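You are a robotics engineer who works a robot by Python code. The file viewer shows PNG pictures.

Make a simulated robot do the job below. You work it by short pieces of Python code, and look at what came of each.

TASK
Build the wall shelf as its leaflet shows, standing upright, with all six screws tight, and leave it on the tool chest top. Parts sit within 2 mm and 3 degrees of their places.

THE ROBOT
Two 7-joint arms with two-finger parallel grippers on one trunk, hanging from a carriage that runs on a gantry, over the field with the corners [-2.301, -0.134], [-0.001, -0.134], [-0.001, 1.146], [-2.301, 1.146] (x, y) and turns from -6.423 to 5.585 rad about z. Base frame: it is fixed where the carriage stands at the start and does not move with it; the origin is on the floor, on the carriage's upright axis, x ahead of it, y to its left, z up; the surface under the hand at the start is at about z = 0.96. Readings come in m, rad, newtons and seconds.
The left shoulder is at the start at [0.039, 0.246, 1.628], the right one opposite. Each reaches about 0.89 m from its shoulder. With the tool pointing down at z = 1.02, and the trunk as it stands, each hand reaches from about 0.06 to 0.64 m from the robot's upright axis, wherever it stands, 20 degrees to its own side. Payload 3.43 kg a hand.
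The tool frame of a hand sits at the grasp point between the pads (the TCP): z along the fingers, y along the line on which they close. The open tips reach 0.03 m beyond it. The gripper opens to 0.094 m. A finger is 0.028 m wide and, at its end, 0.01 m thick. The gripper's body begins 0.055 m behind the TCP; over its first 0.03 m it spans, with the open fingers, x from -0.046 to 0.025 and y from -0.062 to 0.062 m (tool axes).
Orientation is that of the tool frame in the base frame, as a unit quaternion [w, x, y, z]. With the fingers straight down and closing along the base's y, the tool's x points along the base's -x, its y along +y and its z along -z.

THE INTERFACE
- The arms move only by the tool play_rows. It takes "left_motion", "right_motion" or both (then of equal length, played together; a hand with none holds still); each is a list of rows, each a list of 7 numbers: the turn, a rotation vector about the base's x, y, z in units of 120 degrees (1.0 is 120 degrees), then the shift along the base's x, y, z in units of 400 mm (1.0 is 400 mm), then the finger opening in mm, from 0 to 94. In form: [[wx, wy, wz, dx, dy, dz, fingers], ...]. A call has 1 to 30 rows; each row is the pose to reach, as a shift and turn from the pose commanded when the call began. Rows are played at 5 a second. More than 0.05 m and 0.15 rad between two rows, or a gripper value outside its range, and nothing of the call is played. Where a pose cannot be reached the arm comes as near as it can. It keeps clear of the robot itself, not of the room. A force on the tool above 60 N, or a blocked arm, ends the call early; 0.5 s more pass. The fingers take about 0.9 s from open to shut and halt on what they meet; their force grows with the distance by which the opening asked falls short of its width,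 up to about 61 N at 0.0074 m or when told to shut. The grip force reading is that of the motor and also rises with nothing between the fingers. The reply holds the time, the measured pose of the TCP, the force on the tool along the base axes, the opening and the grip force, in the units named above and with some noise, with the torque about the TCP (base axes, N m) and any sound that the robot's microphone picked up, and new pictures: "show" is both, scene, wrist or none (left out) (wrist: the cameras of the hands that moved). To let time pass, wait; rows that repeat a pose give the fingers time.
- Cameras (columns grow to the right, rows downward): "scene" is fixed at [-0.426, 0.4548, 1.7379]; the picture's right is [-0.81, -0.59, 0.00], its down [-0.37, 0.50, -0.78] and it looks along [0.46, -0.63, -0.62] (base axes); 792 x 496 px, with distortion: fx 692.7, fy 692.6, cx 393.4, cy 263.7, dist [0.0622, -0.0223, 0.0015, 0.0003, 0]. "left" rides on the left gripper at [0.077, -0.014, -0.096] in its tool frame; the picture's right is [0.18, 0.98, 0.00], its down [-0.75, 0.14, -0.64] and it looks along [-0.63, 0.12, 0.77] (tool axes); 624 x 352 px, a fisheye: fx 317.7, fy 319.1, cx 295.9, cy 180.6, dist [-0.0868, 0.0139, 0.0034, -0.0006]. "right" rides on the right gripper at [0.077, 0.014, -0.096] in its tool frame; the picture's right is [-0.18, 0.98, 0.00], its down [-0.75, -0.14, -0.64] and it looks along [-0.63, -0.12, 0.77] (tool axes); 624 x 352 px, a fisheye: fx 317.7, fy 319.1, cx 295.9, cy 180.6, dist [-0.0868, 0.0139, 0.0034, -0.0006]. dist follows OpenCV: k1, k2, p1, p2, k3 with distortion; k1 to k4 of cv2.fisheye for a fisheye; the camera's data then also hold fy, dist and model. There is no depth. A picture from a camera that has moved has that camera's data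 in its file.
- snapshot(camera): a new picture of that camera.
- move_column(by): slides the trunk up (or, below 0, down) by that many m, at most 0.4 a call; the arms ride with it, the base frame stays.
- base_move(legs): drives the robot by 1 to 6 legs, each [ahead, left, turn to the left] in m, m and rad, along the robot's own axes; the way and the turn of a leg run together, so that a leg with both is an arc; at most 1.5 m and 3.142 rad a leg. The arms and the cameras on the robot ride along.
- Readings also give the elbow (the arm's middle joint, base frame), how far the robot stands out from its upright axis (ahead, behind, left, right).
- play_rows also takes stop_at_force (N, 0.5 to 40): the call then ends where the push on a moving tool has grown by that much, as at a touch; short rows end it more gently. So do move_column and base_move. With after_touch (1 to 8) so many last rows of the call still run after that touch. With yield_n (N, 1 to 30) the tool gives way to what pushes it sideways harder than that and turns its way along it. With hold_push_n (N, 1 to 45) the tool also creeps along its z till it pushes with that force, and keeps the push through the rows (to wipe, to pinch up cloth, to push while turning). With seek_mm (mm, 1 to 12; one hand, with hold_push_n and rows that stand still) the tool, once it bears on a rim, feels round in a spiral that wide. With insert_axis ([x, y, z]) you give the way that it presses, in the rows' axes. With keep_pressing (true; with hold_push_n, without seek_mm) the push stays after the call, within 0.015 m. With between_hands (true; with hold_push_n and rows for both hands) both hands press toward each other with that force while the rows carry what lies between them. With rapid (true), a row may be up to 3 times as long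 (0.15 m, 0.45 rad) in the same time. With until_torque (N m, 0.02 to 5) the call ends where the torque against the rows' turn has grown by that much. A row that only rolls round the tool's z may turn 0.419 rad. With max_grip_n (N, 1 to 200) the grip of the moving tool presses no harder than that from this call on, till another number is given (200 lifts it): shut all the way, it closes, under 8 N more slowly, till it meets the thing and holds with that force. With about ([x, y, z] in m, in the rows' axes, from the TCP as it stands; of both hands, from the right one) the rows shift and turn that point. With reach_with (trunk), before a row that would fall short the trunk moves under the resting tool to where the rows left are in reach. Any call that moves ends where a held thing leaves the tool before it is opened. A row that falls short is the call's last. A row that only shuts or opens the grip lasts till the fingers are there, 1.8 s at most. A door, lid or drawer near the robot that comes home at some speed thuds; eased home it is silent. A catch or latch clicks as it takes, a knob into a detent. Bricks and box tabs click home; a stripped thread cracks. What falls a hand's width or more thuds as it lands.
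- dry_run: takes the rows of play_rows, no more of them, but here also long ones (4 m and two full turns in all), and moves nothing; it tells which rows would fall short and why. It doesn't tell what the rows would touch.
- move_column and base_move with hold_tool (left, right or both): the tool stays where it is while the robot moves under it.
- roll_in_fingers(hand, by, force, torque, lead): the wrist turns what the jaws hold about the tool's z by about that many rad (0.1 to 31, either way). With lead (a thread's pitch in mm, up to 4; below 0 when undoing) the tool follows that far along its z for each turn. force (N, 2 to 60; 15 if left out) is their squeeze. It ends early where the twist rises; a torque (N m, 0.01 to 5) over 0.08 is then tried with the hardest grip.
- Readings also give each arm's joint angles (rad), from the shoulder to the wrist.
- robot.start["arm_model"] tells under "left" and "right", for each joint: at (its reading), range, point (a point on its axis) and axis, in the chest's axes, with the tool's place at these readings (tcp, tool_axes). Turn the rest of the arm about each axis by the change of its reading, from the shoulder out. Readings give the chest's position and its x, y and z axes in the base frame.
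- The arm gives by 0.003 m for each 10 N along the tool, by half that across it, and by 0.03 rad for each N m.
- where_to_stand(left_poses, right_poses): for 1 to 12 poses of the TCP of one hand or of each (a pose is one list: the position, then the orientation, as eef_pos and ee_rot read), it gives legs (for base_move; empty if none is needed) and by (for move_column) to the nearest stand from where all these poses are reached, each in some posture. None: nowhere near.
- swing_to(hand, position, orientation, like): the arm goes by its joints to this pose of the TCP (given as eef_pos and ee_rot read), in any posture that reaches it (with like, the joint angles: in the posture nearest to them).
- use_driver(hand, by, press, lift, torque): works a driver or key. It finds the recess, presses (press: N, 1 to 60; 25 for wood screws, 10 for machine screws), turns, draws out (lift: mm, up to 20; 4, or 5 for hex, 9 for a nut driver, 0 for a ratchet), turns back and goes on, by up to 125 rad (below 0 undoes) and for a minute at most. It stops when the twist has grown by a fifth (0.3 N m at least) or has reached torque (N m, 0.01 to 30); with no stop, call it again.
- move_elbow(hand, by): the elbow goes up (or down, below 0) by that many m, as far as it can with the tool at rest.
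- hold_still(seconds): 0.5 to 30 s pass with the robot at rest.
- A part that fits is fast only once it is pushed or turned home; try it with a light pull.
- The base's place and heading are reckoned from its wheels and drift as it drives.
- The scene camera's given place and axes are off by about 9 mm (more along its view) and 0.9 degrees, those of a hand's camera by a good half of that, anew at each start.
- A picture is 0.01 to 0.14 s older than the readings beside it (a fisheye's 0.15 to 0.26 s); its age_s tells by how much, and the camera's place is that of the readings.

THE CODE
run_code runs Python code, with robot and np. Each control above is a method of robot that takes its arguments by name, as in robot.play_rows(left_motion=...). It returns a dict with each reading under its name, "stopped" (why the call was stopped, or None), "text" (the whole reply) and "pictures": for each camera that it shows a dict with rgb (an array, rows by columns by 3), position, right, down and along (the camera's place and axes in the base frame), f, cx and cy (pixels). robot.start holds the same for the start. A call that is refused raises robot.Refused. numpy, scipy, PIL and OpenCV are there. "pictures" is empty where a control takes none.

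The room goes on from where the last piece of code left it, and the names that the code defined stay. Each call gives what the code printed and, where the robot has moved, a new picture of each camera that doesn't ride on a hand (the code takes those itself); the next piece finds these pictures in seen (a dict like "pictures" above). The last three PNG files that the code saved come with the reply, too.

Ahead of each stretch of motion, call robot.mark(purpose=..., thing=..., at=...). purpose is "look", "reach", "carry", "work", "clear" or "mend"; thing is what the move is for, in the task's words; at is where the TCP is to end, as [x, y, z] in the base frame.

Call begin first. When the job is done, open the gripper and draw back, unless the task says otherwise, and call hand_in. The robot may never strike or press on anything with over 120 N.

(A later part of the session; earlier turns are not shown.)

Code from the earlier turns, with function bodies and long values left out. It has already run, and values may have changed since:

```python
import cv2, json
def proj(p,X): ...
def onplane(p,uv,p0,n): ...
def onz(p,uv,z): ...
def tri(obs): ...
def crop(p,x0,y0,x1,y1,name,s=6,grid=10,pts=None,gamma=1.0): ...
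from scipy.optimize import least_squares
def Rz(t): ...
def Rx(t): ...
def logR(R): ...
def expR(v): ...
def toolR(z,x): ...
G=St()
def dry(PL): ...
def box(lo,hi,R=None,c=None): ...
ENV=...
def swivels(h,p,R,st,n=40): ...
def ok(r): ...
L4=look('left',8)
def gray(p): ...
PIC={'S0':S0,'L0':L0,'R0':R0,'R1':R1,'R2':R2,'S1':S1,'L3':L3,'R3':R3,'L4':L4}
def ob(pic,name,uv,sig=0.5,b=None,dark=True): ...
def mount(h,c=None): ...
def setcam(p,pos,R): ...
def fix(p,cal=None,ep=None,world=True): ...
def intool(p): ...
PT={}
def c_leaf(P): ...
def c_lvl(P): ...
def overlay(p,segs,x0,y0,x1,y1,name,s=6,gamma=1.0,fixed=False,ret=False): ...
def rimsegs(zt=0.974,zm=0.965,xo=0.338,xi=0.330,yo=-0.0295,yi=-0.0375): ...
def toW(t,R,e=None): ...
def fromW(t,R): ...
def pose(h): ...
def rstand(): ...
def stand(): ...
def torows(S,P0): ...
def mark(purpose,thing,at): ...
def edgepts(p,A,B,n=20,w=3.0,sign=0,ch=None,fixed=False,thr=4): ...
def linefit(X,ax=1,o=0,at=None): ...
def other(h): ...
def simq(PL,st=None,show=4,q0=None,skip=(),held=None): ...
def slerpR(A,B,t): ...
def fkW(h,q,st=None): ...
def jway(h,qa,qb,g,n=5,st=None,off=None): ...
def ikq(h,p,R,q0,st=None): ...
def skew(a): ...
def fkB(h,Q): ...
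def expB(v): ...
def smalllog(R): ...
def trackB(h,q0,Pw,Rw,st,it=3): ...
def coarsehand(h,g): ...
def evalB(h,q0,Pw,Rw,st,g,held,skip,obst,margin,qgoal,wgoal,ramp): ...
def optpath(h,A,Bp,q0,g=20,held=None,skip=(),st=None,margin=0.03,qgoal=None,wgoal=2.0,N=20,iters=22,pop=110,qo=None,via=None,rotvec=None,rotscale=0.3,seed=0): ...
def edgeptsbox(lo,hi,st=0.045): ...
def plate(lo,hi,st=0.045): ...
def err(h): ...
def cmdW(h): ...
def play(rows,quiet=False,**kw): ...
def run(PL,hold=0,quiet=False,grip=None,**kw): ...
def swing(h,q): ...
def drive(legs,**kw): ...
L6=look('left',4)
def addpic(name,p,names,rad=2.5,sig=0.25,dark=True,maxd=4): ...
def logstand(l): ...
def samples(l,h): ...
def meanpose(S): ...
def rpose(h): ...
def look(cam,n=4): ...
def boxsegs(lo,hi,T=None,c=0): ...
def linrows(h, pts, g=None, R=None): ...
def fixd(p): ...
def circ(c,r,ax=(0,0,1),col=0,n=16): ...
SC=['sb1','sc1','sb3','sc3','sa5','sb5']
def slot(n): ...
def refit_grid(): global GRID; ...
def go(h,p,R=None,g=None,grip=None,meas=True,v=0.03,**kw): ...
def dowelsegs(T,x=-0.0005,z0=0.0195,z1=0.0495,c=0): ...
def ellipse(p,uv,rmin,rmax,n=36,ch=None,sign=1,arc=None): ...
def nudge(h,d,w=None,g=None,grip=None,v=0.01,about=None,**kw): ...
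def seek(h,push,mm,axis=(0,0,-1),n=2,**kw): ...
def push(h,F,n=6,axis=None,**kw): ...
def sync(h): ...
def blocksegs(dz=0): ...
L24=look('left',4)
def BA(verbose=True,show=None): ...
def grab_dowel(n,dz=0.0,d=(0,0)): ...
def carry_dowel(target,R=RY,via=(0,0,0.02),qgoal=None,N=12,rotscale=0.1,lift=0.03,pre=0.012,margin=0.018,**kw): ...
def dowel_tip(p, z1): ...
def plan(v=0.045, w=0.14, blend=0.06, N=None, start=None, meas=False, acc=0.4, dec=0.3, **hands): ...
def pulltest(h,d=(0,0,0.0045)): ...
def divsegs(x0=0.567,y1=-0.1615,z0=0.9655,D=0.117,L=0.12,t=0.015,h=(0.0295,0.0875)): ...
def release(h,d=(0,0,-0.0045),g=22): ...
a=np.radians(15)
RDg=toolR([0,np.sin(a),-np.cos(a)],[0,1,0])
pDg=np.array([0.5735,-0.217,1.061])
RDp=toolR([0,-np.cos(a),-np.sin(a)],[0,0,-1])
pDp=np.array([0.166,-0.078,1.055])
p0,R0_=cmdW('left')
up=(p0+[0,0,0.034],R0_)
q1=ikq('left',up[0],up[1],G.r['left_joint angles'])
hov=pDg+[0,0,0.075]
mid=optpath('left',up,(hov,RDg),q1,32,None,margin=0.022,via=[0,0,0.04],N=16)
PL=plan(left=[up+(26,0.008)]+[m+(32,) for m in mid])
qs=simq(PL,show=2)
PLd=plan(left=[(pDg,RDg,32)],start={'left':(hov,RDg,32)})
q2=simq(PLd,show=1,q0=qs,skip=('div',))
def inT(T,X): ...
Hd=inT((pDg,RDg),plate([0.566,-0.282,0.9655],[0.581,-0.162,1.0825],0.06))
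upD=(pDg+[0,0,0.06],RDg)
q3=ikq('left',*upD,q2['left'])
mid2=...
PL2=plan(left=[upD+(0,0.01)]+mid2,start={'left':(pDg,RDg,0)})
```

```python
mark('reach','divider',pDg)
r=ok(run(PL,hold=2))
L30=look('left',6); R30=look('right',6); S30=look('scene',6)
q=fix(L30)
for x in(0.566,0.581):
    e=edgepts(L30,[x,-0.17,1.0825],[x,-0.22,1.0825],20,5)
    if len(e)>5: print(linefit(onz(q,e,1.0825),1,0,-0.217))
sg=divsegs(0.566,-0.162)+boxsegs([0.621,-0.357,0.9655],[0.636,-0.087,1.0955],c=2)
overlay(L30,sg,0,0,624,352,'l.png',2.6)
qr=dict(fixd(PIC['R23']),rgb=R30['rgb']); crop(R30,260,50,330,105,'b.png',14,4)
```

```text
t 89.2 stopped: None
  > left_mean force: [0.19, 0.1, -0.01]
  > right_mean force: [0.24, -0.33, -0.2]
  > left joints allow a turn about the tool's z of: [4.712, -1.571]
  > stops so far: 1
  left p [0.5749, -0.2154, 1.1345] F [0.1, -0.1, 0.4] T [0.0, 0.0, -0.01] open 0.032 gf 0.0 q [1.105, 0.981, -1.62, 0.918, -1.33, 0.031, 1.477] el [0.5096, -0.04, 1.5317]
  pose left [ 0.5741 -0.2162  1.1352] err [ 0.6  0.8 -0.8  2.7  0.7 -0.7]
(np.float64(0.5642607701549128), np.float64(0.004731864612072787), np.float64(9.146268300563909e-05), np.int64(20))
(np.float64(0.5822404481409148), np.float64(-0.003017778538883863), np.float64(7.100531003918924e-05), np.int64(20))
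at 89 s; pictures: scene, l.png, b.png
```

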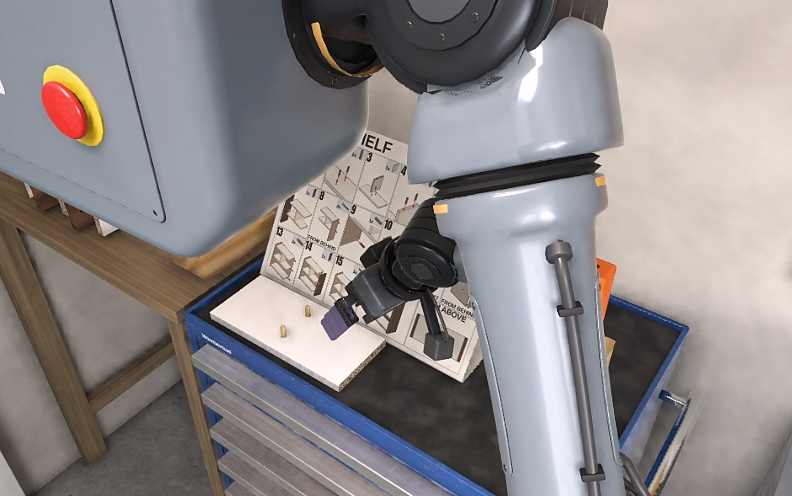

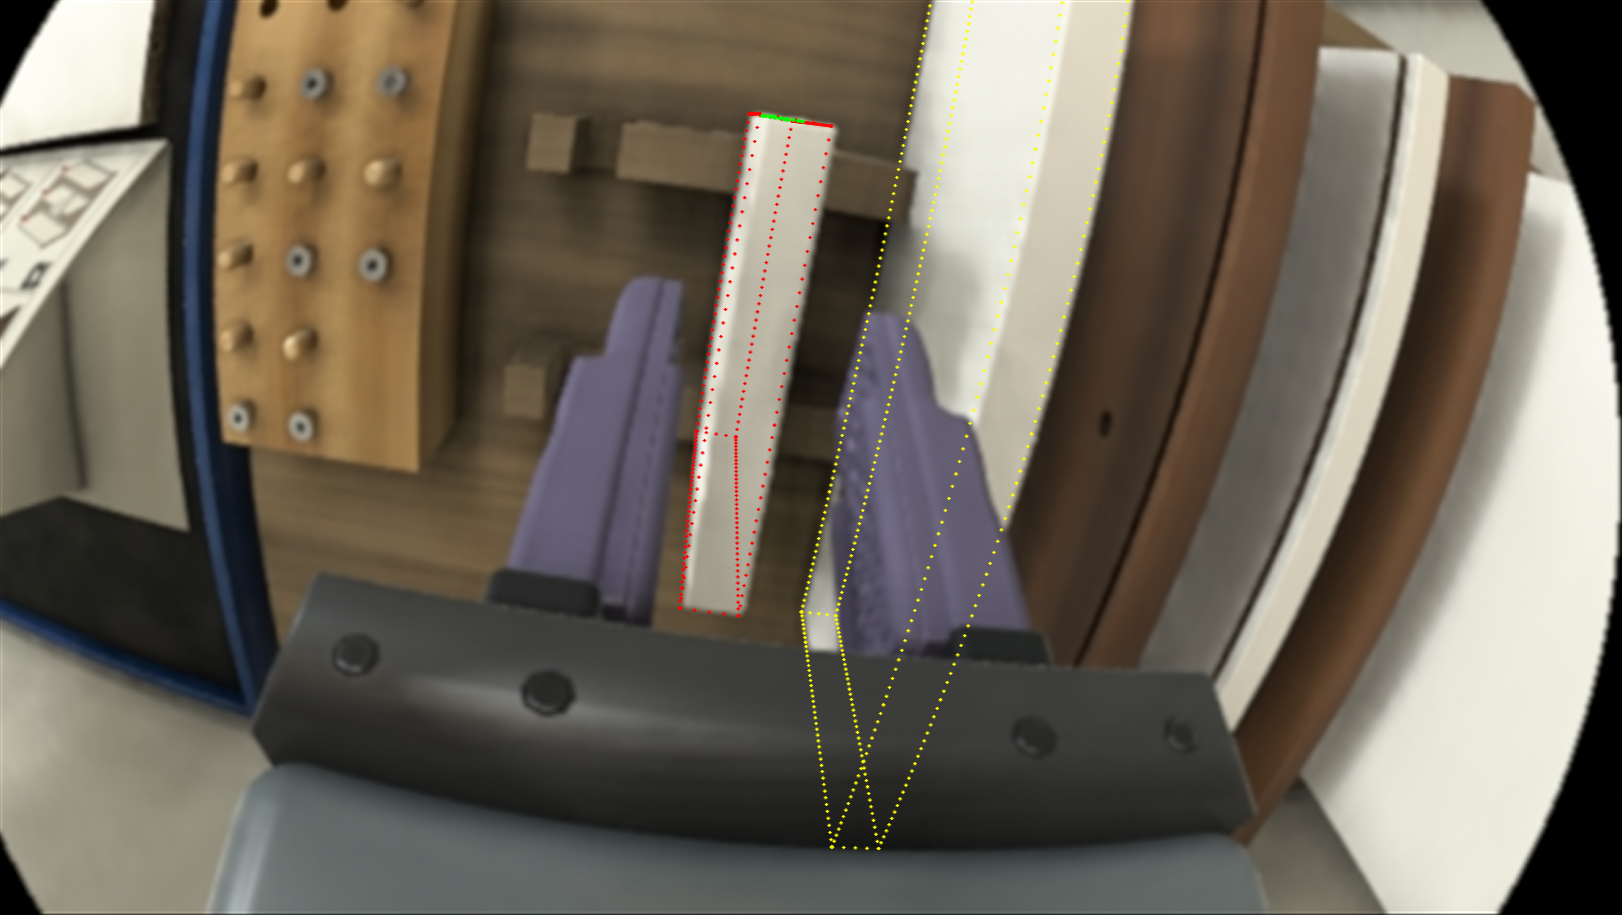

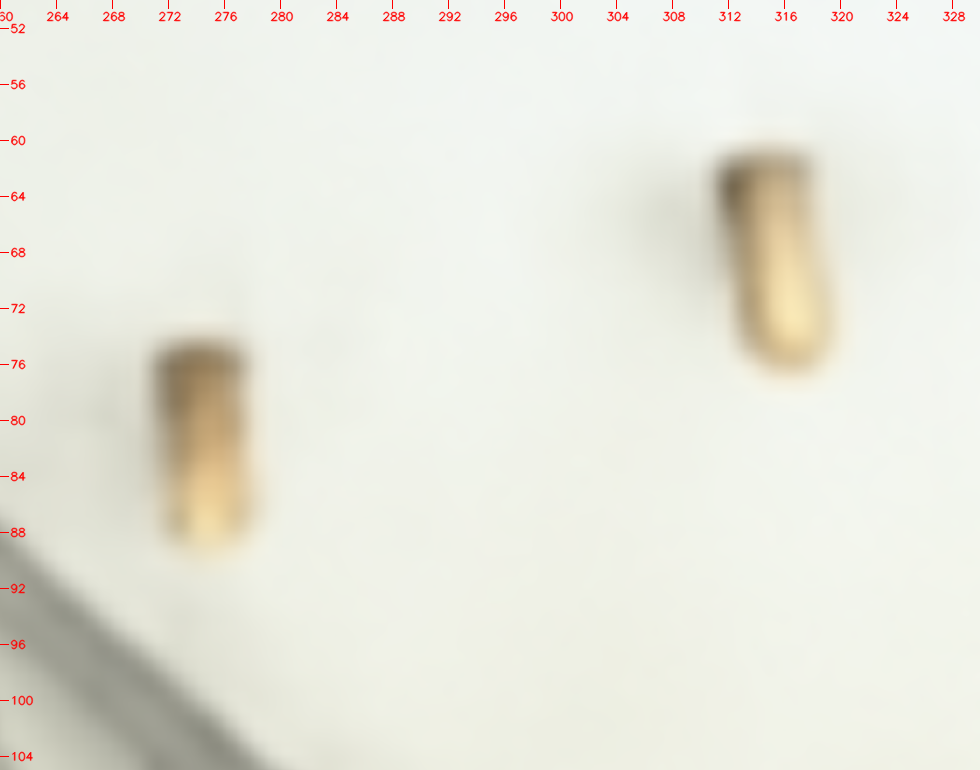

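```python
addpic('L30',L30,SC,2.6,maxd=2.5); ob('L30','s4c',(425,163),0.3,5); ob('L30','d_pt',(321.5,48),0.5)
BA(show=['L30']); refit_grid(); print(PT['s4c'],PT['s4b'],PT['s4a'],PT['d_pt'])
q=fix(L30); e=edgepts(L30,[0.581,-0.17,1.0825],[0.581,-0.22,1.0825],20,5); xr=linefit(onz(q,e,1.0825),1,0,-0.217)[0]; print(xr)
pDg=np.array([xr-0.0078,-0.217,1.061])
r=ok(go('left',pDg,RDg,30,grip=0,v=0.025))
Tg=pose('left'); L31=look('left',4)
```

```text
L30 sb1 [-0.2  0. ]
L30 sc1 [-0.3 -0.1]
L30 sb3 [ 0.3 -0.3]
L30 sc3 [ 0.8 -0.6]
L30 sa5 [0.9 0.5]
L30 sb5 [ 1.1 -0.1]
cost 53.5 216
left [ 5.9  0.5 -5.5  2.3 -0.2  3.3] sd [0.9 0.5 1.3 1.6 2.1 1.9]
right [ 2.1 -0.8  0.5  1.3  0.9  9.3] sd [0.9 0.4 1.2 1.4 2.1 1.8]
scene [-2.1 -4.7  5.7 -0.1  8.1 -4. ] sd [3.  3.5 3.  2.8 1.9 2.7]
ep {1: array([ 0.9,  0.8, -4.2])}
L30 rms 0.19 [] [-0.2 -0.2 -0.1 -0.6  0.1 -2.8]
[ 0.677  -0.2249  1.055 ] [ 0.6756 -0.088   1.0568] [ 0.6765 -0.0881  1.0006] [ 0.5815 -0.1621  1.0821]
0.581877514461716
t 91.2 stopped: None
  > left joints allow a turn about the tool's z of: [4.887, -1.92]
  > stops so far: 1
  left p [0.573, -0.2176, 1.0596] F [-0.3, -0.1, -0.2] T [-0.05, -0.01, -0.03] open 0.0189 gf 60.7 q [0.99, 0.745, -1.682, 0.517, -1.199, 0.154, 1.344] el [0.4553, -0.0769, 1.4732]
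  pose left [ 0.5719 -0.2192  1.0602] err [-1.6 -1.4 -1.6  3.3  2.6 -4. ]
at 91 s; pictures: scene
```

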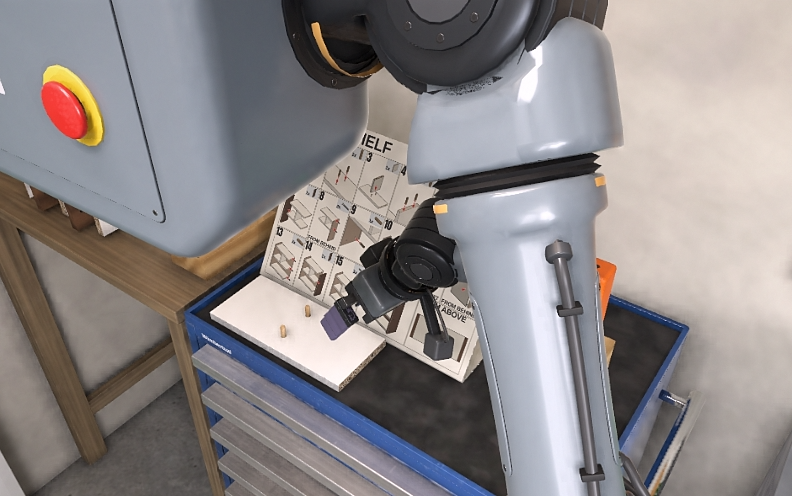

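```python
overlay(L31,divsegs(0.5662,-0.162),180,0,440,270,'l.png',5,gamma=0.8)
```

```text
at 91 s; pictures: l.png
```

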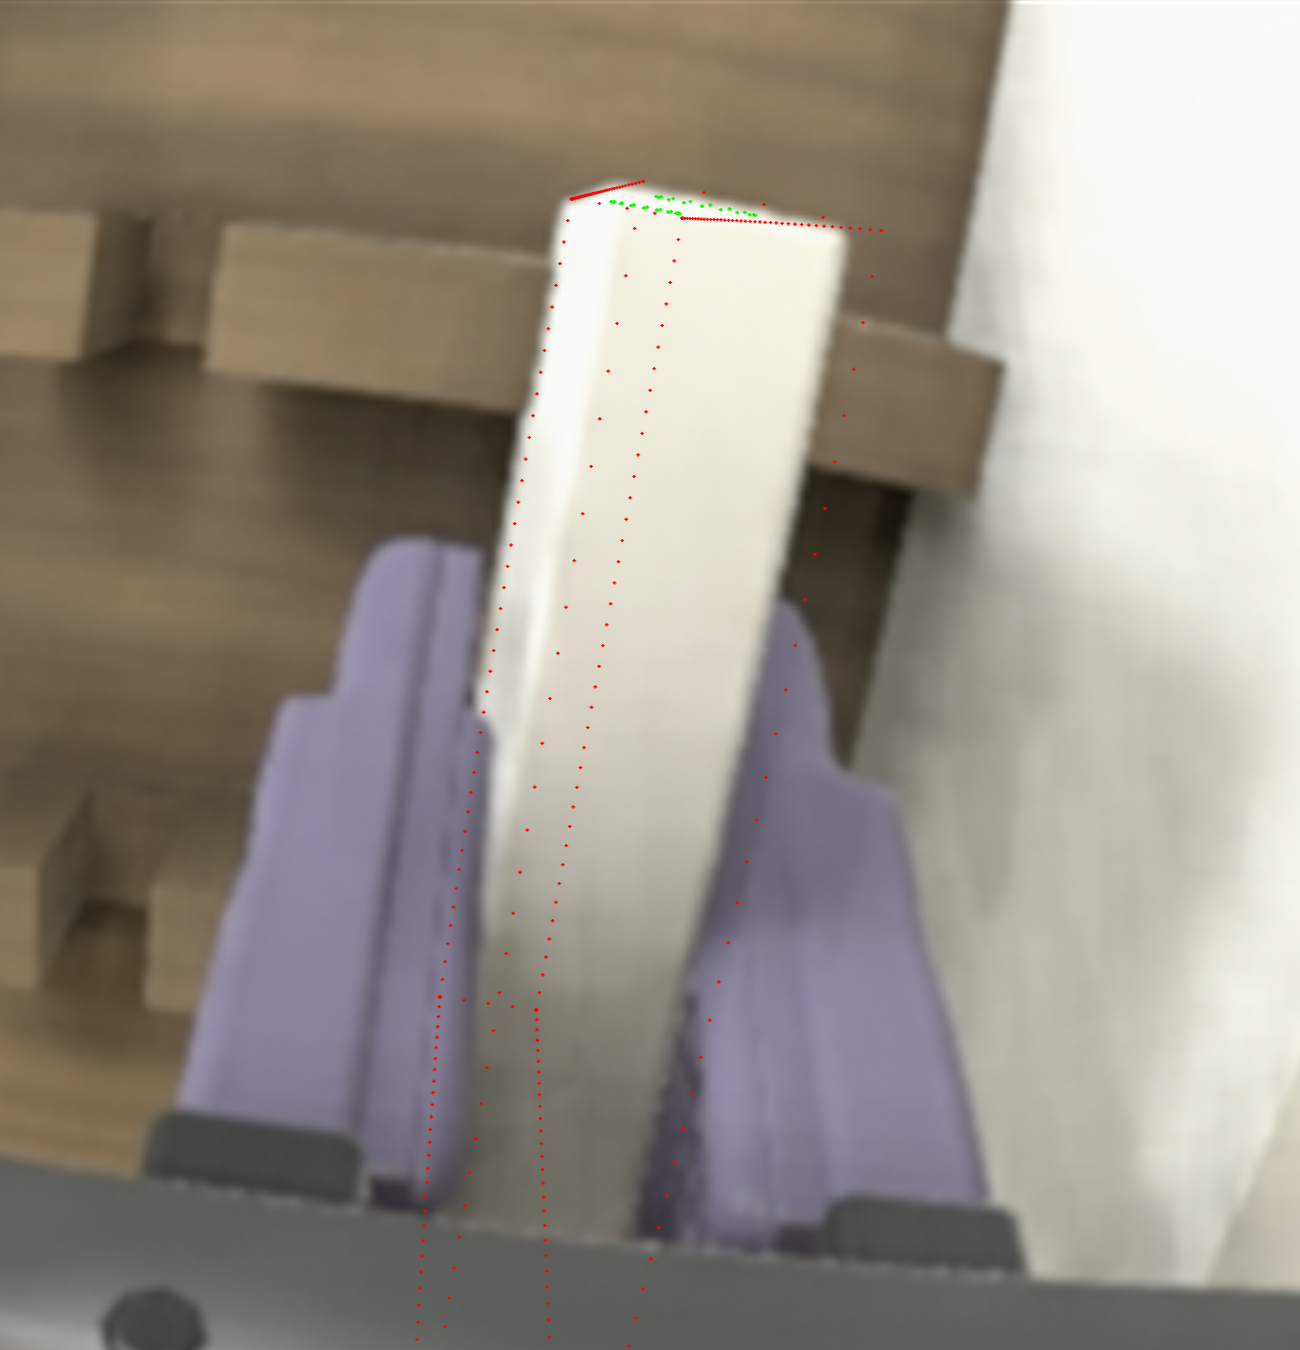

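```python
def mul(A,B): return (A[0]+A[1]@B[0],A[1]@B[1])
def inv(A): return (-A[1].T@A[0],A[1].T)
qr=dict(fixd(PIC['R23']),rgb=R30['rgb'])
dF,dB=onz(qr,[(274.2,76.2),(314.7,62.2)],0.9745); print(dF,dB,np.linalg.norm(dF-dB),np.degrees(np.arctan2(dF[0]-dB[0],dB[1]-dF[1])))
qs_=fix(S30); print(tri([(qr,(275,87.3)),(qs_,(306.8,307.3))]),tri([(qr,(316,74.5)),(qs_,(282.2,327.5))]))
# the divider in the tool frame (its plane is the fingers' mid plane)
Xl=Tg[1][:,1]; Yl=np.array([0,1.,0]); Yl-=Xl*(Xl@Yl); Yl/=np.linalg.norm(Yl); Rl=np.array([Xl,Yl,np.cross(Xl,Yl)]).T
o=np.array([0.574,-0.162,0.9655]); o-=Xl*((o-Tg[0])@Xl); DinT=mul(inv(Tg),(o,Rl)); print(DinT)
DLO,DHI=[-0.0077,-0.119,0],[0.0077,0,0.117]
Hd=plate(DLO,DHI,0.06)@DinT[1].T+DinT[0]; G.held['left']=Hd
def divtool(gap,yaw=0,c=None):
    c=(dF+dB)/2 if c is None else c; Rw=Rz(yaw)@Rx(-np.pi/2); return mul((np.r_[c[:2],0.9945+gap]-Rw@[0,0,0.0585],Rw),inv(DinT))
Tp=divtool(0.006); print(Tp)
p0,R0_=cmdW('left'); upD=(p0+[0,0,0.06],R0_); q3=ikq('left',*upD,G.r['left_joint angles'])
mid2=optpath('left',upD,(Tp[0]+[0,0,0.015],Tp[1]),q3,15,Hd,margin=0.022,via=[0,0.03,0.04],qgoal=np.array([-0.65,0.25,-0.6,1.6,0.6,0.3,0.25]))
PL2=plan(left=[upD+(0,0.012)]+mid2[:-1]+[mid2[-1]+(0,0.01),Tp]); simq(PL2,show=3); dry(PL2)
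```

```text
[ 0.1653 -0.1418  0.9745] [ 0.1644 -0.0832  0.9745] 0.05859906671364297 0.8587665506887121
(array([ 0.1655, -0.1418,  0.9918]), [array([ 0.3, -0.5]), array([ 0.1, -0.4])]) (array([ 0.165 , -0.084 ,  0.9927]), [array([ 0.3, -0.7]), array([ 0.1, -0.7])])
(array([ 0.0307, -0.    ,  0.1063]), array([[ 0.    ,  0.9658,  0.2594],
       [ 1.    ,  0.    ,  0.    ],
       [ 0.    ,  0.2594, -0.9658]]))
(array([ 0.1648, -0.0763,  1.0577]), array([[ 0.    ,  1.    ,  0.    ],
       [ 0.2594,  0.    , -0.9658],
       [-0.9658, -0.    , -0.2594]]))
opt cost 6.62 min clear 0.024 q end [-0.62  0.33 -0.71  1.64  0.78  0.3   0.28]
left
  2 [ 0.571 -0.221  1.124] e0.000 mg0.19 [ 1.05  0.99 -1.55  0.88 -1.27  0.1   1.42] el[ 0.51 -0.03  1.52] rack 0.032 oth0.38 cg0.180 | held comb 0.021
  5 [ 0.559 -0.233  1.133] e0.000 mg0.35 [ 0.93  1.09 -1.43  0.89 -1.12  0.45  1.29] el[ 0.53 -0.    1.52] rack 0.046 oth0.38 cg0.181 | held comb 0.026
  8 [ 0.533 -0.236  1.138] e0.000 mg0.56 [ 0.7   1.14 -1.25  0.89 -0.91  0.82  1.26] el[0.54 0.03 1.5 ] rack 0.032 oth0.38 cg0.176 | held block 0.029
  11 [ 0.458 -0.191  1.123] e0.000 mg1.12 [-0.03  1.2  -0.7   1.27 -0.34  0.85  1.33] el[0.55 0.13 1.48] rack 0.051 oth0.38 cg0.173 | held block 0.031
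  14 [ 0.366 -0.119  1.096] e0.000 mg0.61 [-0.54  1.04 -0.52  1.57  0.24  0.61  1.13] el[0.52 0.22 1.46] block 0.051 oth0.36 cg0.183 | held leaf 0.026
  17 [ 0.253 -0.084  1.08 ] e0.000 mg0.52 [-0.64  0.69 -0.63  1.7   0.58  0.34  0.67] el[0.44 0.29 1.39] rimF 0.068 oth0.22 cg0.190 | held leaf 0.029
  20 [ 0.165 -0.076  1.066] e0.000 mg0.55 [-0.6   0.33 -0.73  1.6   0.8   0.31  0.31] el[0.33 0.31 1.34] dow 0.047 oth0.11 cg0.192 | held dow 0.024
  21 [ 0.165 -0.076  1.058] e0.000 mg0.56 [-0.59  0.32 -0.73  1.57  0.8   0.32  0.32] el[0.32 0.3  1.34] dow 0.039 oth0.12 cg0.192 | held dow 0.021
22 rows; dry: every row is in reach
at 91 s; pictures: scene
```

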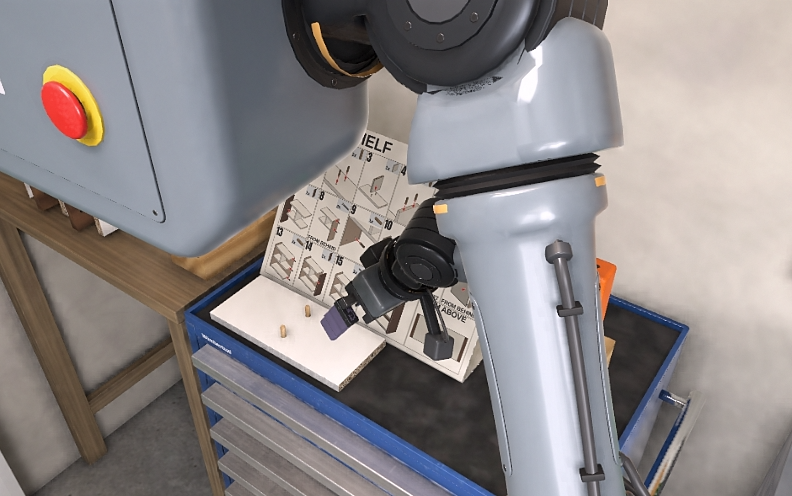

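```python
mark('carry','divider',Tp[0]-[0,0,0.026])
r=ok(run(PL2,hold=2))
L32=look('left',8); R32=look('right',8); S32=look('scene',6); T=pose('left'); Td=mul(T,DinT); print(Td)
def dowsegs(P,z0=0.9745,z1=0.9945): return sum([circ([p[0],p[1],z0],0.004,col=1)+circ([p[0],p[1],z1],0.003,col=1) for p in P],[])
sg=boxsegs(DLO,DHI,Td)+dowsegs([dF,dB])+sum([circ(Td[0]+Td[1]@[0,y,k],0.004,Td[1][:,1],2) for k in(0.02925,0.08775) for y in(0,-0.119)],[])
overlay(L32,sg,250,0,400,110,'l.png',9,gamma=0.7); overlay(dict(qr,rgb=R32['rgb']),sg,235,45,365,200,'r.png',8,fixed=True); overlay(S32,sg,250,230,340,350,'s.png',8)
```

```text
t 96.1 stopped: None
  > left_mean force: [0.2, -0.01, -1.44]
  > right_mean force: [-0.27, -0.04, -0.08]
  > left joints allow a turn about the tool's z of: [3.665, -3.142]
  > stops so far: 1
  left p [0.1664, -0.0764, 1.0567] F [-0.6, -0.2, -1.4] T [0.05, 0.03, -0.02] open 0.0188 gf 60.6 q [-0.508, 0.382, -0.878, 1.536, 0.939, 0.262, 0.405] el [0.3384, 0.2824, 1.3362]
  pose left [ 0.1654 -0.0753  1.057 ] err [ 0.6  1.  -0.7  2.   3.1 -2.7]
(array([ 0.165 , -0.1699,  0.9996]), array([[ 1.    , -0.0031,  0.0027],
       [-0.0027,  0.0021,  1.    ],
       [-0.0031, -1.    ,  0.002 ]]))
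at 96 s; pictures: scene, l.png, r.png, s.png
```

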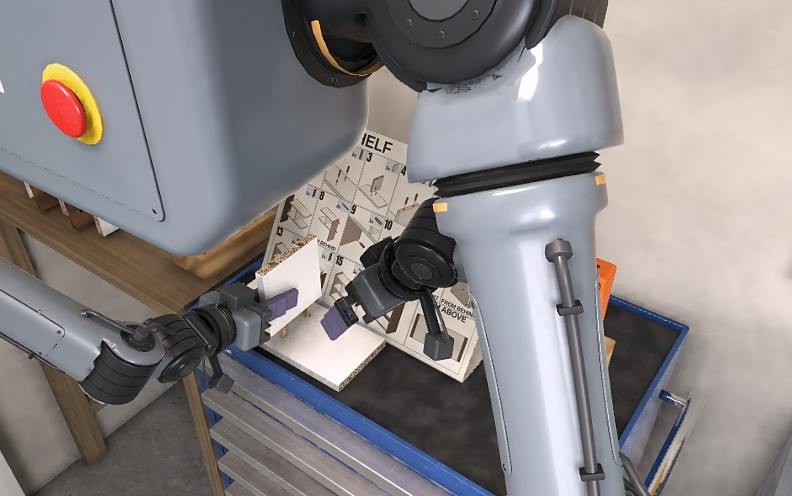

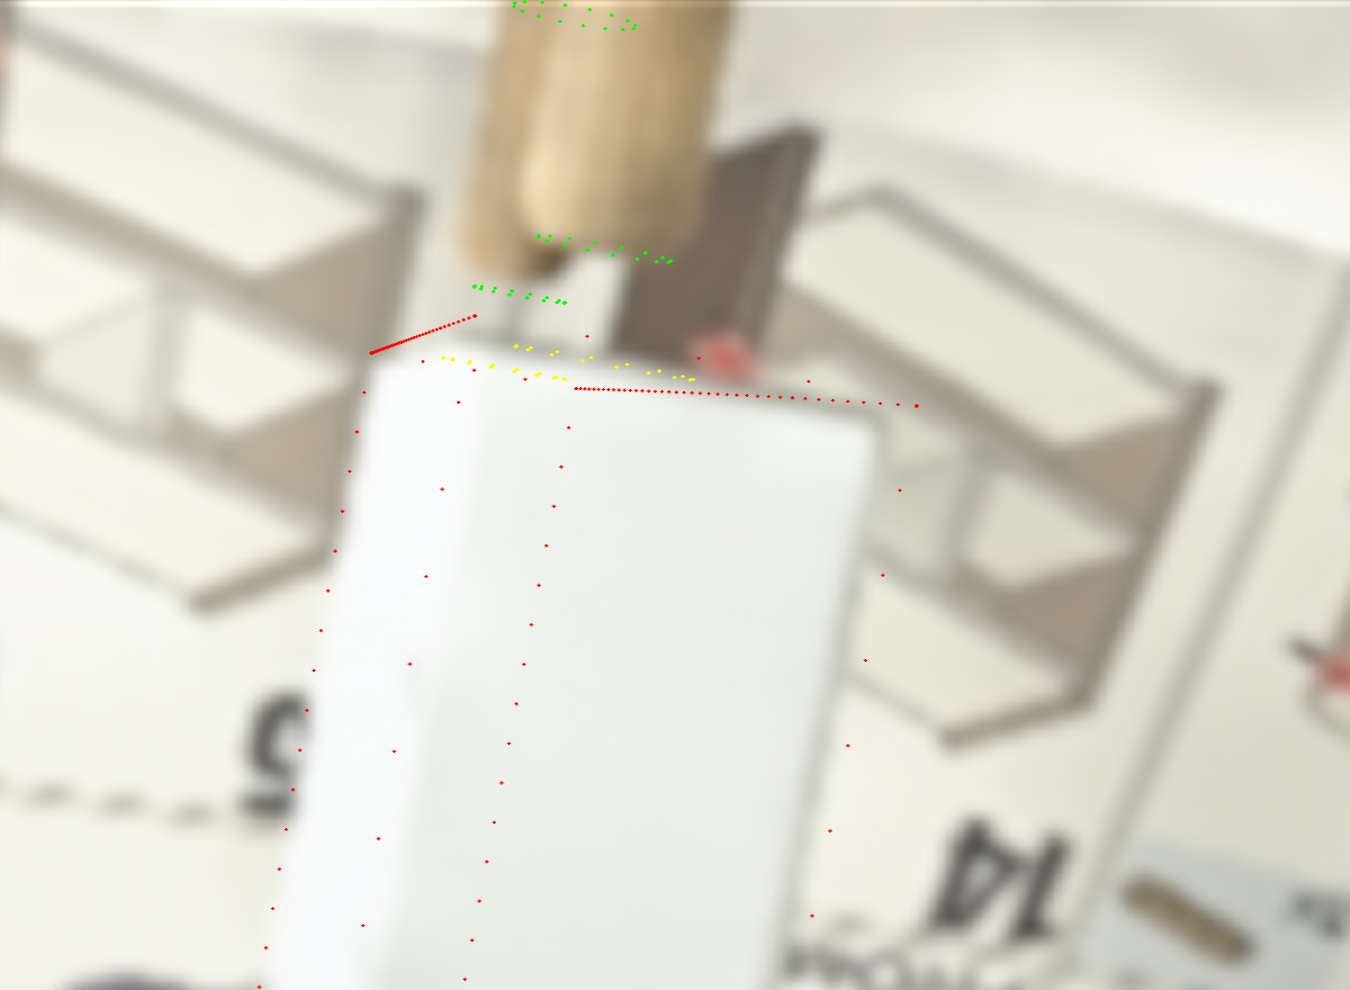

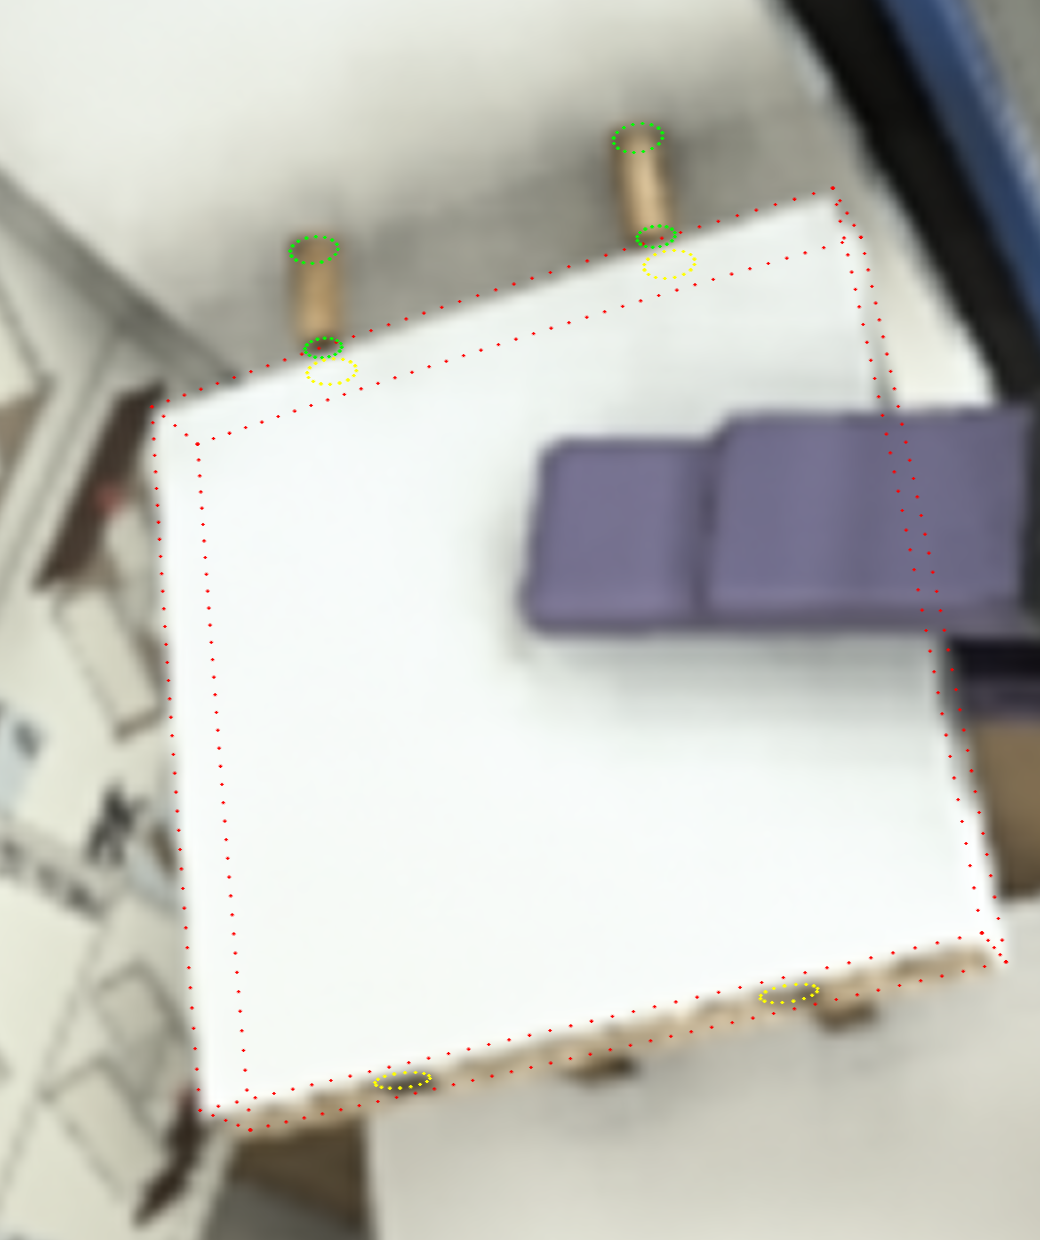

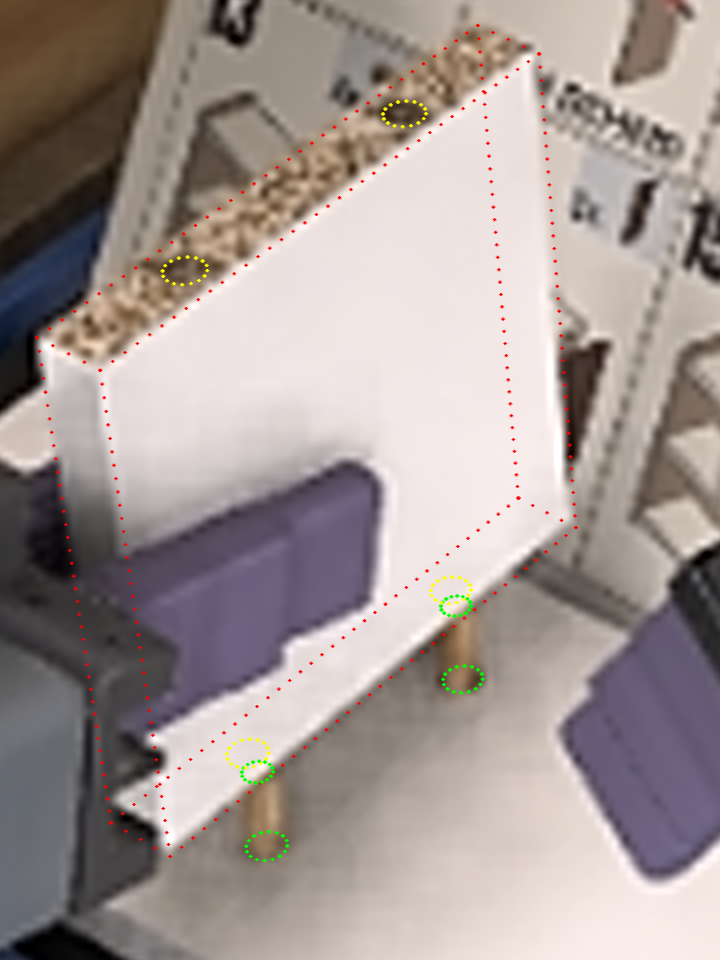

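```python
def edges2(q,A,B,n=14,w=2.5,ch=None,thr=5,sign=0):
    g=gray(q) if ch is None else np.ascontiguousarray(q['rgb'].astype(np.float32)@np.array(ch,np.float32))
    A=np.array(A,float);B=np.array(B,float); ts=np.linspace(0,1,n); X=A+np.outer(ts,B-A); uv=proj(q,X); t=proj(q,X+(B-A)*1e-3)-uv; t/=np.linalg.norm(t,axis=1)[:,None]; nr=np.c_[-t[:,1],t[:,0]]
    s=np.arange(-w-1,w+1.01,0.1); out=[]
    for tt_,u,tt,nn in zip(ts,uv,t,nr):
        if not(2<u[0]<g.shape[1]-3 and 2<u[1]<g.shape[0]-3): continue
        pr=0
        for k in(-1.5,-0.5,0.5,1.5):
            xy=(u+k*tt+np.outer(s,nn)).astype(np.float32); pr=pr+cv2.remap(g,xy[:,0][None],xy[:,1][None],cv2.INTER_CUBIC,borderMode=cv2.BORDER_REPLICATE)[0]/4
        d0=pr[20:]-pr[:-20]; ss=s[10:-10]; d=np.abs(d0) if sign==0 else d0*sign; i=np.argmax(d)
        if d[i]<thr or i in(0,len(d)-1): continue
        ww=np.clip(d-0.6*d[i],0,None)*(np.abs(ss-ss[i])<1.5); out.append((tt_,u+nn*(ww@ss)/ww.sum(),nn,np.sign(d0[i])))
    return out
def fitpose(T0,E,prior=(0.003,)*3+(0.02,)*3,pts=(),about=None,w=(3.5,2.0),bloom=(0.2,0.15),verbose=True,sig=0.3):
    # E: list of (camera, A, B[, options]) in the part's frame; pts: (camera, X, uv, sigma)
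    c=np.zeros(3) if about is None else np.array(about,float); x=np.zeros(7); x[6]=bloom[0]; prior=np.array(prior,float)
    def TT(x): R=expR(x[3:6])@T0[1]; return (T0[0]+x[:3]+(T0[1]-R)@c,R)
    for ww in w:
        T=TT(x); M_=[]
        for e in E:
            q,A,B=e[0],np.array(e[1],float),np.array(e[2],float); o=dict(e[3]) if len(e)>3 else {}; o.setdefault('w',ww)
            m=edges2(q,T[0]+T[1]@A,T[0]+T[1]@B,**o)
            M_.append((q,np.array([A+k[0]*(B-A) for k in m]),np.array([k[1] for k in m]),np.array([k[2] for k in m]),np.array([k[3] for k in m])) if len(m)>=3 else None)
        def res(x,det=False):
            T=TT(x); out=[]; D=[]
            for m in M_:
                if m is None: D.append(None); continue
                q,X,uv,nn,sg=m; r=((uv-proj(q,X@T[1].T+T[0]))*nn).sum(1)+sg*x[6]; out.append(r/sig/np.sqrt(len(r)/2.5)); D.append((len(r),round(float(np.median(r)),2),round(float(r.std()),2)))
            for q,X,uv,s in pts: r=np.array(uv)-proj(q,T[0]+T[1]@np.array(X,float))[0]; out.append(r/s); D.append(r.round(2).tolist())
            out+=[x[:6]/prior,[(x[6]-bloom[0])/bloom[1]]]
            return D if det else np.concatenate(out)
        s=least_squares(res,x,loss='soft_l1',f_scale=0.7,x_scale=[.001]*3+[.01]*3+[1]); x=s.x
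    sd=np.sqrt(np.diag(np.linalg.inv(s.jac.T@s.jac)))
    if verbose: print('fit d(mm,mrad)',(x[:6]*1000).round(2),'sd',(sd[:6]*1000).round(2),'bloom %.2f'%x[6],res(x,True))
    return TT(x)
qR=dict(fixd(PIC['R23']),rgb=R32['rgb']); qL=fix(L32); qS=fix(S32); qR0=dict(qR,rgb=R30['rgb']); qS0=fix(S30)
# middle shelf: frame at the middle of its top face, y toward the back edge
Tm=(np.r_[(dF+dB)[:2]/2,0.9745],Rz(0.015)); hw_=0.0585
E=[(qR0,[-0.07,hw_,0],[0.12,hw_,0]),(qR0,[0.135,-0.04,0],[0.135,0.05,0]),(qR0,[-0.135,-0.055,0],[-0.135,-0.01,0]),(qS0,[-0.13,hw_,-0.015],[0.13,hw_,-0.015],dict(n=30)),(qS0,[0.135,-0.05,0],[0.135,0.05,0]),(qS0,[-0.135,-0.05,0],[-0.135,0.05,0])]
Tm=fitpose(Tm,E,prior=(0.002,0.002,0.0003,0.0005,0.0005,0.03),pts=[(qR0,[0,-0.02925,0],(274.2,76.2),0.5),(qR0,[0,0.02925,0],(314.7,62.2),0.5)]); print(Tm[0],np.degrees(logR(Tm[1])))
t=0.0075
E=[(qR,[-t,-0.005,0],[-t,-0.11,0],dict(thr=3)),(qR,[-t,-0.003,0.117],[-t,-0.025,0.117]),(qR,[-t,-0.07,0.117],[-t,-0.11,0.117]),(qR,[-t,0,0.005],[-t,0,0.112]),(qR,[-t,-0.119,0.005],[-t,-0.119,0.11]),
   (qL,[t,-0.003,0.117],[t,-0.025,0.117]),(qL,[-t,-0.003,0],[-t,-0.035,0]),(qL,[-0.005,0,0.117],[0.005,0,0.117]),
   (qS,[-t,-0.005,0],[-t,-0.11,0],dict(thr=3)),(qS,[-t,0,0.005],[-t,0,0.112]),(qS,[-t,-0.119,0.005],[-t,-0.119,0.11])]
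Td2=fitpose(Td,E,prior=(0.001,0.002,0.002,0.02,0.005,0.005),about=[0,0,0.0585])
print([Td2[0]+Td2[1]@[0,0,k] for k in(0.02925,0.08775)],[Tm[0]+Tm[1]@[0,k,0.02] for k in(-0.02925,0.02925)])
# dowel shafts in the left and right pictures
def shaft(q,p,z0,z1,sides=(1,-1),r=0.004,ch=(1,0,-1)):
    d=np.r_[p[:2],z0]-q['position']; n=np.cross(d,[0,0,1.]); n/=np.linalg.norm(n); out=[]
    for s in sides:
        A=np.r_[p[:2],z0]+s*r*n; B=A+[0,0,z1-z0]; m=edges2(q,A,B,n=8,w=3,ch=ch,thr=4)
        X=onplane(q,[k[1] for k in m],A,np.cross(n,[0,0,1.])); out.append(np.median((X-A)@n))
    return n.round(2),(np.array(out)*1000).round(2)
pF_,pB_=[Tm[0]+Tm[1]@[0,k,0] for k in(-0.02925,0.02925)]
print('L back',shaft(qL,pB_,0.988,0.992)); print('L front',shaft(qL,pF_,0.984,0.991,(-1,)),shaft(qL,pF_,0.984,0.991,(1,))); print('R',shaft(qR,pF_,0.978,0.989),shaft(qR,pB_,0.978,0.989),shaft(qR0,pF_,0.978,0.989),shaft(qR0,pB_,0.978,0.989))
```

```text
fit d(mm,mrad) [-0.09  1.    0.67  0.04  0.01 -2.59] sd [0.72 0.73 0.77 0.5  0.5  4.31] bloom -0.12 [(11, -1.43, 0.44), (14, 0.12, 0.08), (14, -0.17, 0.19), (30, 0.53, 0.26), (14, -0.16, 0.03), (14, 0.3, 0.15), [-0.68, -0.09], [-0.76, -0.18]]
[ 0.1647 -0.1115  0.9752] [0.0022 0.0008 0.7111]
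fit d(mm,mrad) [-0.12  0.53  1.56 -7.52 -3.14  4.06] sd [0.14 0.28 0.17 3.07 3.72 1.49] bloom 0.07 [(14, 0.71, 0.29), (14, -0.35, 0.78), (12, -0.55, 0.75), (14, 0.08, 0.2), (14, -0.21, 0.23), (10, 0.06, 0.48), (14, -0.02, 0.21), (14, 0.14, 0.51), (13, -0.27, 0.15), (14, 0.3, 0.04), (14, 0.07, 0.1)]
[array([ 0.1651, -0.1401,  1.0015]), array([ 0.165 , -0.0816,  1.0012])] [array([ 0.1651, -0.1408,  0.9952]), array([ 0.1644, -0.0823,  0.9952])]
L back (array([-1. , -0.1,  0. ]), array([0.11, 0.38]))
L front (array([-1.  , -0.07,  0.  ]), array([-1.19])) (array([-1.  , -0.07,  0.  ]), array([0.66]))
R (array([-0.4 , -0.91,  0.  ]), array([0.32, 1.22])) (array([-0.25, -0.97,  0.  ]), array([1.06, 1.88])) (array([-0.4 , -0.91,  0.  ]), array([-0.13,  1.13])) (array([-0.25, -0.97,  0.  ]), array([0.85, 1.45]))
at 96 s; pictures: none, as the robot has not moved
```

```python
DinT=mul(inv(T),Td2)
cT=DinT[0]+DinT[1]@[0,0,0.0585]
r=ok(nudge('left',[-0.0007,-0.0015,-0.005],w=[0.003,0,0.005],about=cT,hold=2))
def divmeas():
    global L33,R33,qR,qL
    L33=look('left',6); R33=look('right',6); T=pose('left'); qR=dict(fixd(PIC['R23']),rgb=R33['rgb']); qL=fix(L33)
    E=[(qR,[-t,-0.005,0],[-t,-0.11,0],dict(thr=3)),(qR,[-t,-0.003,0.117],[-t,-0.025,0.117]),(qR,[-t,-0.07,0.117],[-t,-0.11,0.117]),(qR,[-t,0,0.005],[-t,0,0.112]),(qR,[-t,-0.119,0.005],[-t,-0.119,0.11]),
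       (qL,[t,-0.003,0.117],[t,-0.025,0.117]),(qL,[-t,-0.003,0],[-t,-0.035,0]),(qL,[-0.005,0,0.117],[0.005,0,0.117])]
    Tq=fitpose(mul(T,DinT),E,prior=(0.0005,0.002,0.002,0.005,0.002,0.002),about=[0,0,0.0585]); H=[Tq[0]+Tq[1]@[0,0,k] for k in(0.02925,0.08775)]; print(H)
    print('L back',shaft(qL,H[1],0.9895,0.9925),'front',shaft(qL,H[0],0.985,0.991,(1,)),'R',shaft(qR,H[0],0.978,0.986),shaft(qR,H[1],0.978,0.986))
    sg=boxsegs([-t,-0.119,0],[t,0,0.117],Tq)+dowsegs(H)
    overlay(qL,sg,270,0,380,80,'l.png',9,gamma=0.7,fixed=True); overlay(qR,sg,245,50,350,110,'r.png',10,fixed=True)
divmeas()
```

```text
t 96.8 stopped: None
  > left_mean force: [0.06, 0.41, -2.02]
  > right_mean force: [-0.25, 0.02, -0.04]
  > left joints allow a turn about the tool's z of: [3.665, -3.142]
  > stops so far: 1
  left p [0.1651, -0.0789, 1.0517] F [0.6, 0.2, -2.2] T [0.04, 0.01, 0.02] open 0.0188 gf 61.1 q [-0.489, 0.372, -0.892, 1.506, 0.958, 0.258, 0.422] el [0.3356, 0.2793, 1.3322]
  pose left [ 0.1649 -0.0779  1.0522] err [ 0.9  0.1 -0.6  0.   2.5  0.6]
fit d(mm,mrad) [-0.41  0.19 -0.19  0.95  0.15  3.1 ] sd [0.16 0.22 0.14 2.5  1.93 2.66] bloom 0.09 [(14, 0.22, 0.26), (14, -0.13, 0.25), (8, -0.19, 0.72), (14, 0.07, 0.16), (14, -0.04, 0.23), (12, 0.87, 1.27), (13, -0.24, 0.47), (14, -0.06, 0.25)]
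[array([ 0.1648, -0.1425,  0.9964]), array([ 0.164 , -0.084 ,  0.9962])]
Traceback (most recent call last):
  File "code71", line 53, in shaft
    X=onplane(q,[k[1] for k in m],A,np.cross(n,[0,0,1.])); out.append(np.median((X-A)@n))
  File "code3", line 29, in onplane
    d=rays(p,uv); n=np.array(n,float); t=((np.array(p0,float)-p['position'])@n)/(d@n); return p['position']+d*t[:,None]
  File "code3", line 17, in rays
    def rays(p,uv): return rays_cam(p,uv)@camR(p).T
                           ~~~~~~~~^^^^^^
  File "code3", line 9, in rays_cam
    x=(uv[:,0]-p['cx'])/p['f']; y=(uv[:,1]-p['cy'])/p['fy']; rd=np.hypot(x,y); k=p['dist']; th=rd.copy()
       ~~^^^^^
IndexError: index 0 is out of bounds for axis 1 with size 0
at 97 s; pictures: scene
```

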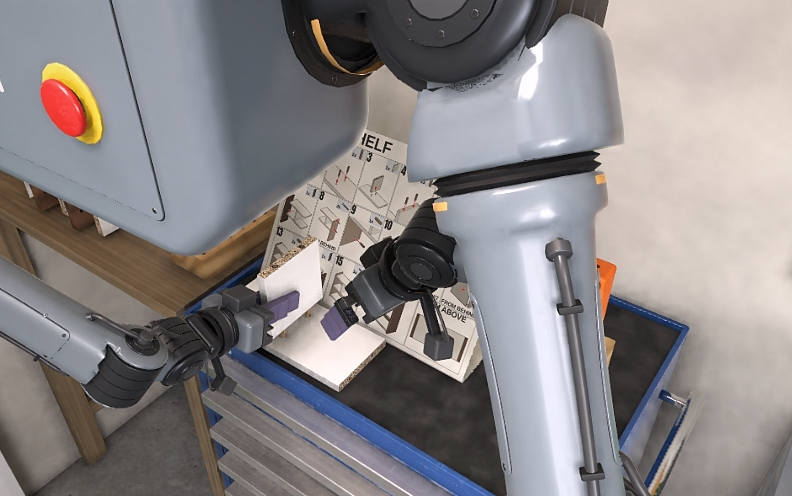

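```python
def shaft(q,p,z0,z1,sides=(1,-1),r=0.004,ch=(1,0,-1),w=4):
    d=np.r_[p[:2],z0]-q['position']; n=np.cross(d,[0,0,1.]); n/=np.linalg.norm(n); out=[]
    for s in sides:
        A=np.r_[p[:2],z0]+s*r*n; B=A+[0,0,z1-z0]; m=edges2(q,A,B,n=8,w=w,ch=ch,thr=3)
        if not m: out.append(np.nan); continue
        X=onplane(q,[k[1] for k in m],A,np.cross(n,[0,0,1.])); out.append(np.median((X-A)@n))
    return n.round(2),(np.array(out)*1000).round(2)
divmeas()
```

```text
fit d(mm,mrad) [-0.43  0.2  -0.19  0.9   0.13  2.77] sd [0.16 0.22 0.14 2.5  1.93 2.64] bloom 0.09 [(14, 0.21, 0.27), (14, -0.14, 0.25), (8, -0.16, 0.72), (14, 0.07, 0.15), (14, -0.03, 0.23), (12, 0.86, 1.27), (13, -0.28, 0.48), (14, -0.07, 0.25)]
[array([ 0.1647, -0.1425,  0.9964]), array([ 0.164 , -0.084 ,  0.9962])]
L back (array([-0.99, -0.11,  0.  ]), array([ nan, -1.3])) front (array([-1.  , -0.08,  0.  ]), array([-1.29])) R (array([-0.41, -0.91,  0.  ]), array([-1.46, -0.49])) (array([-0.26, -0.97,  0.  ]), array([-1.16, -0.12]))
at 97 s; pictures: l.png, r.png
```

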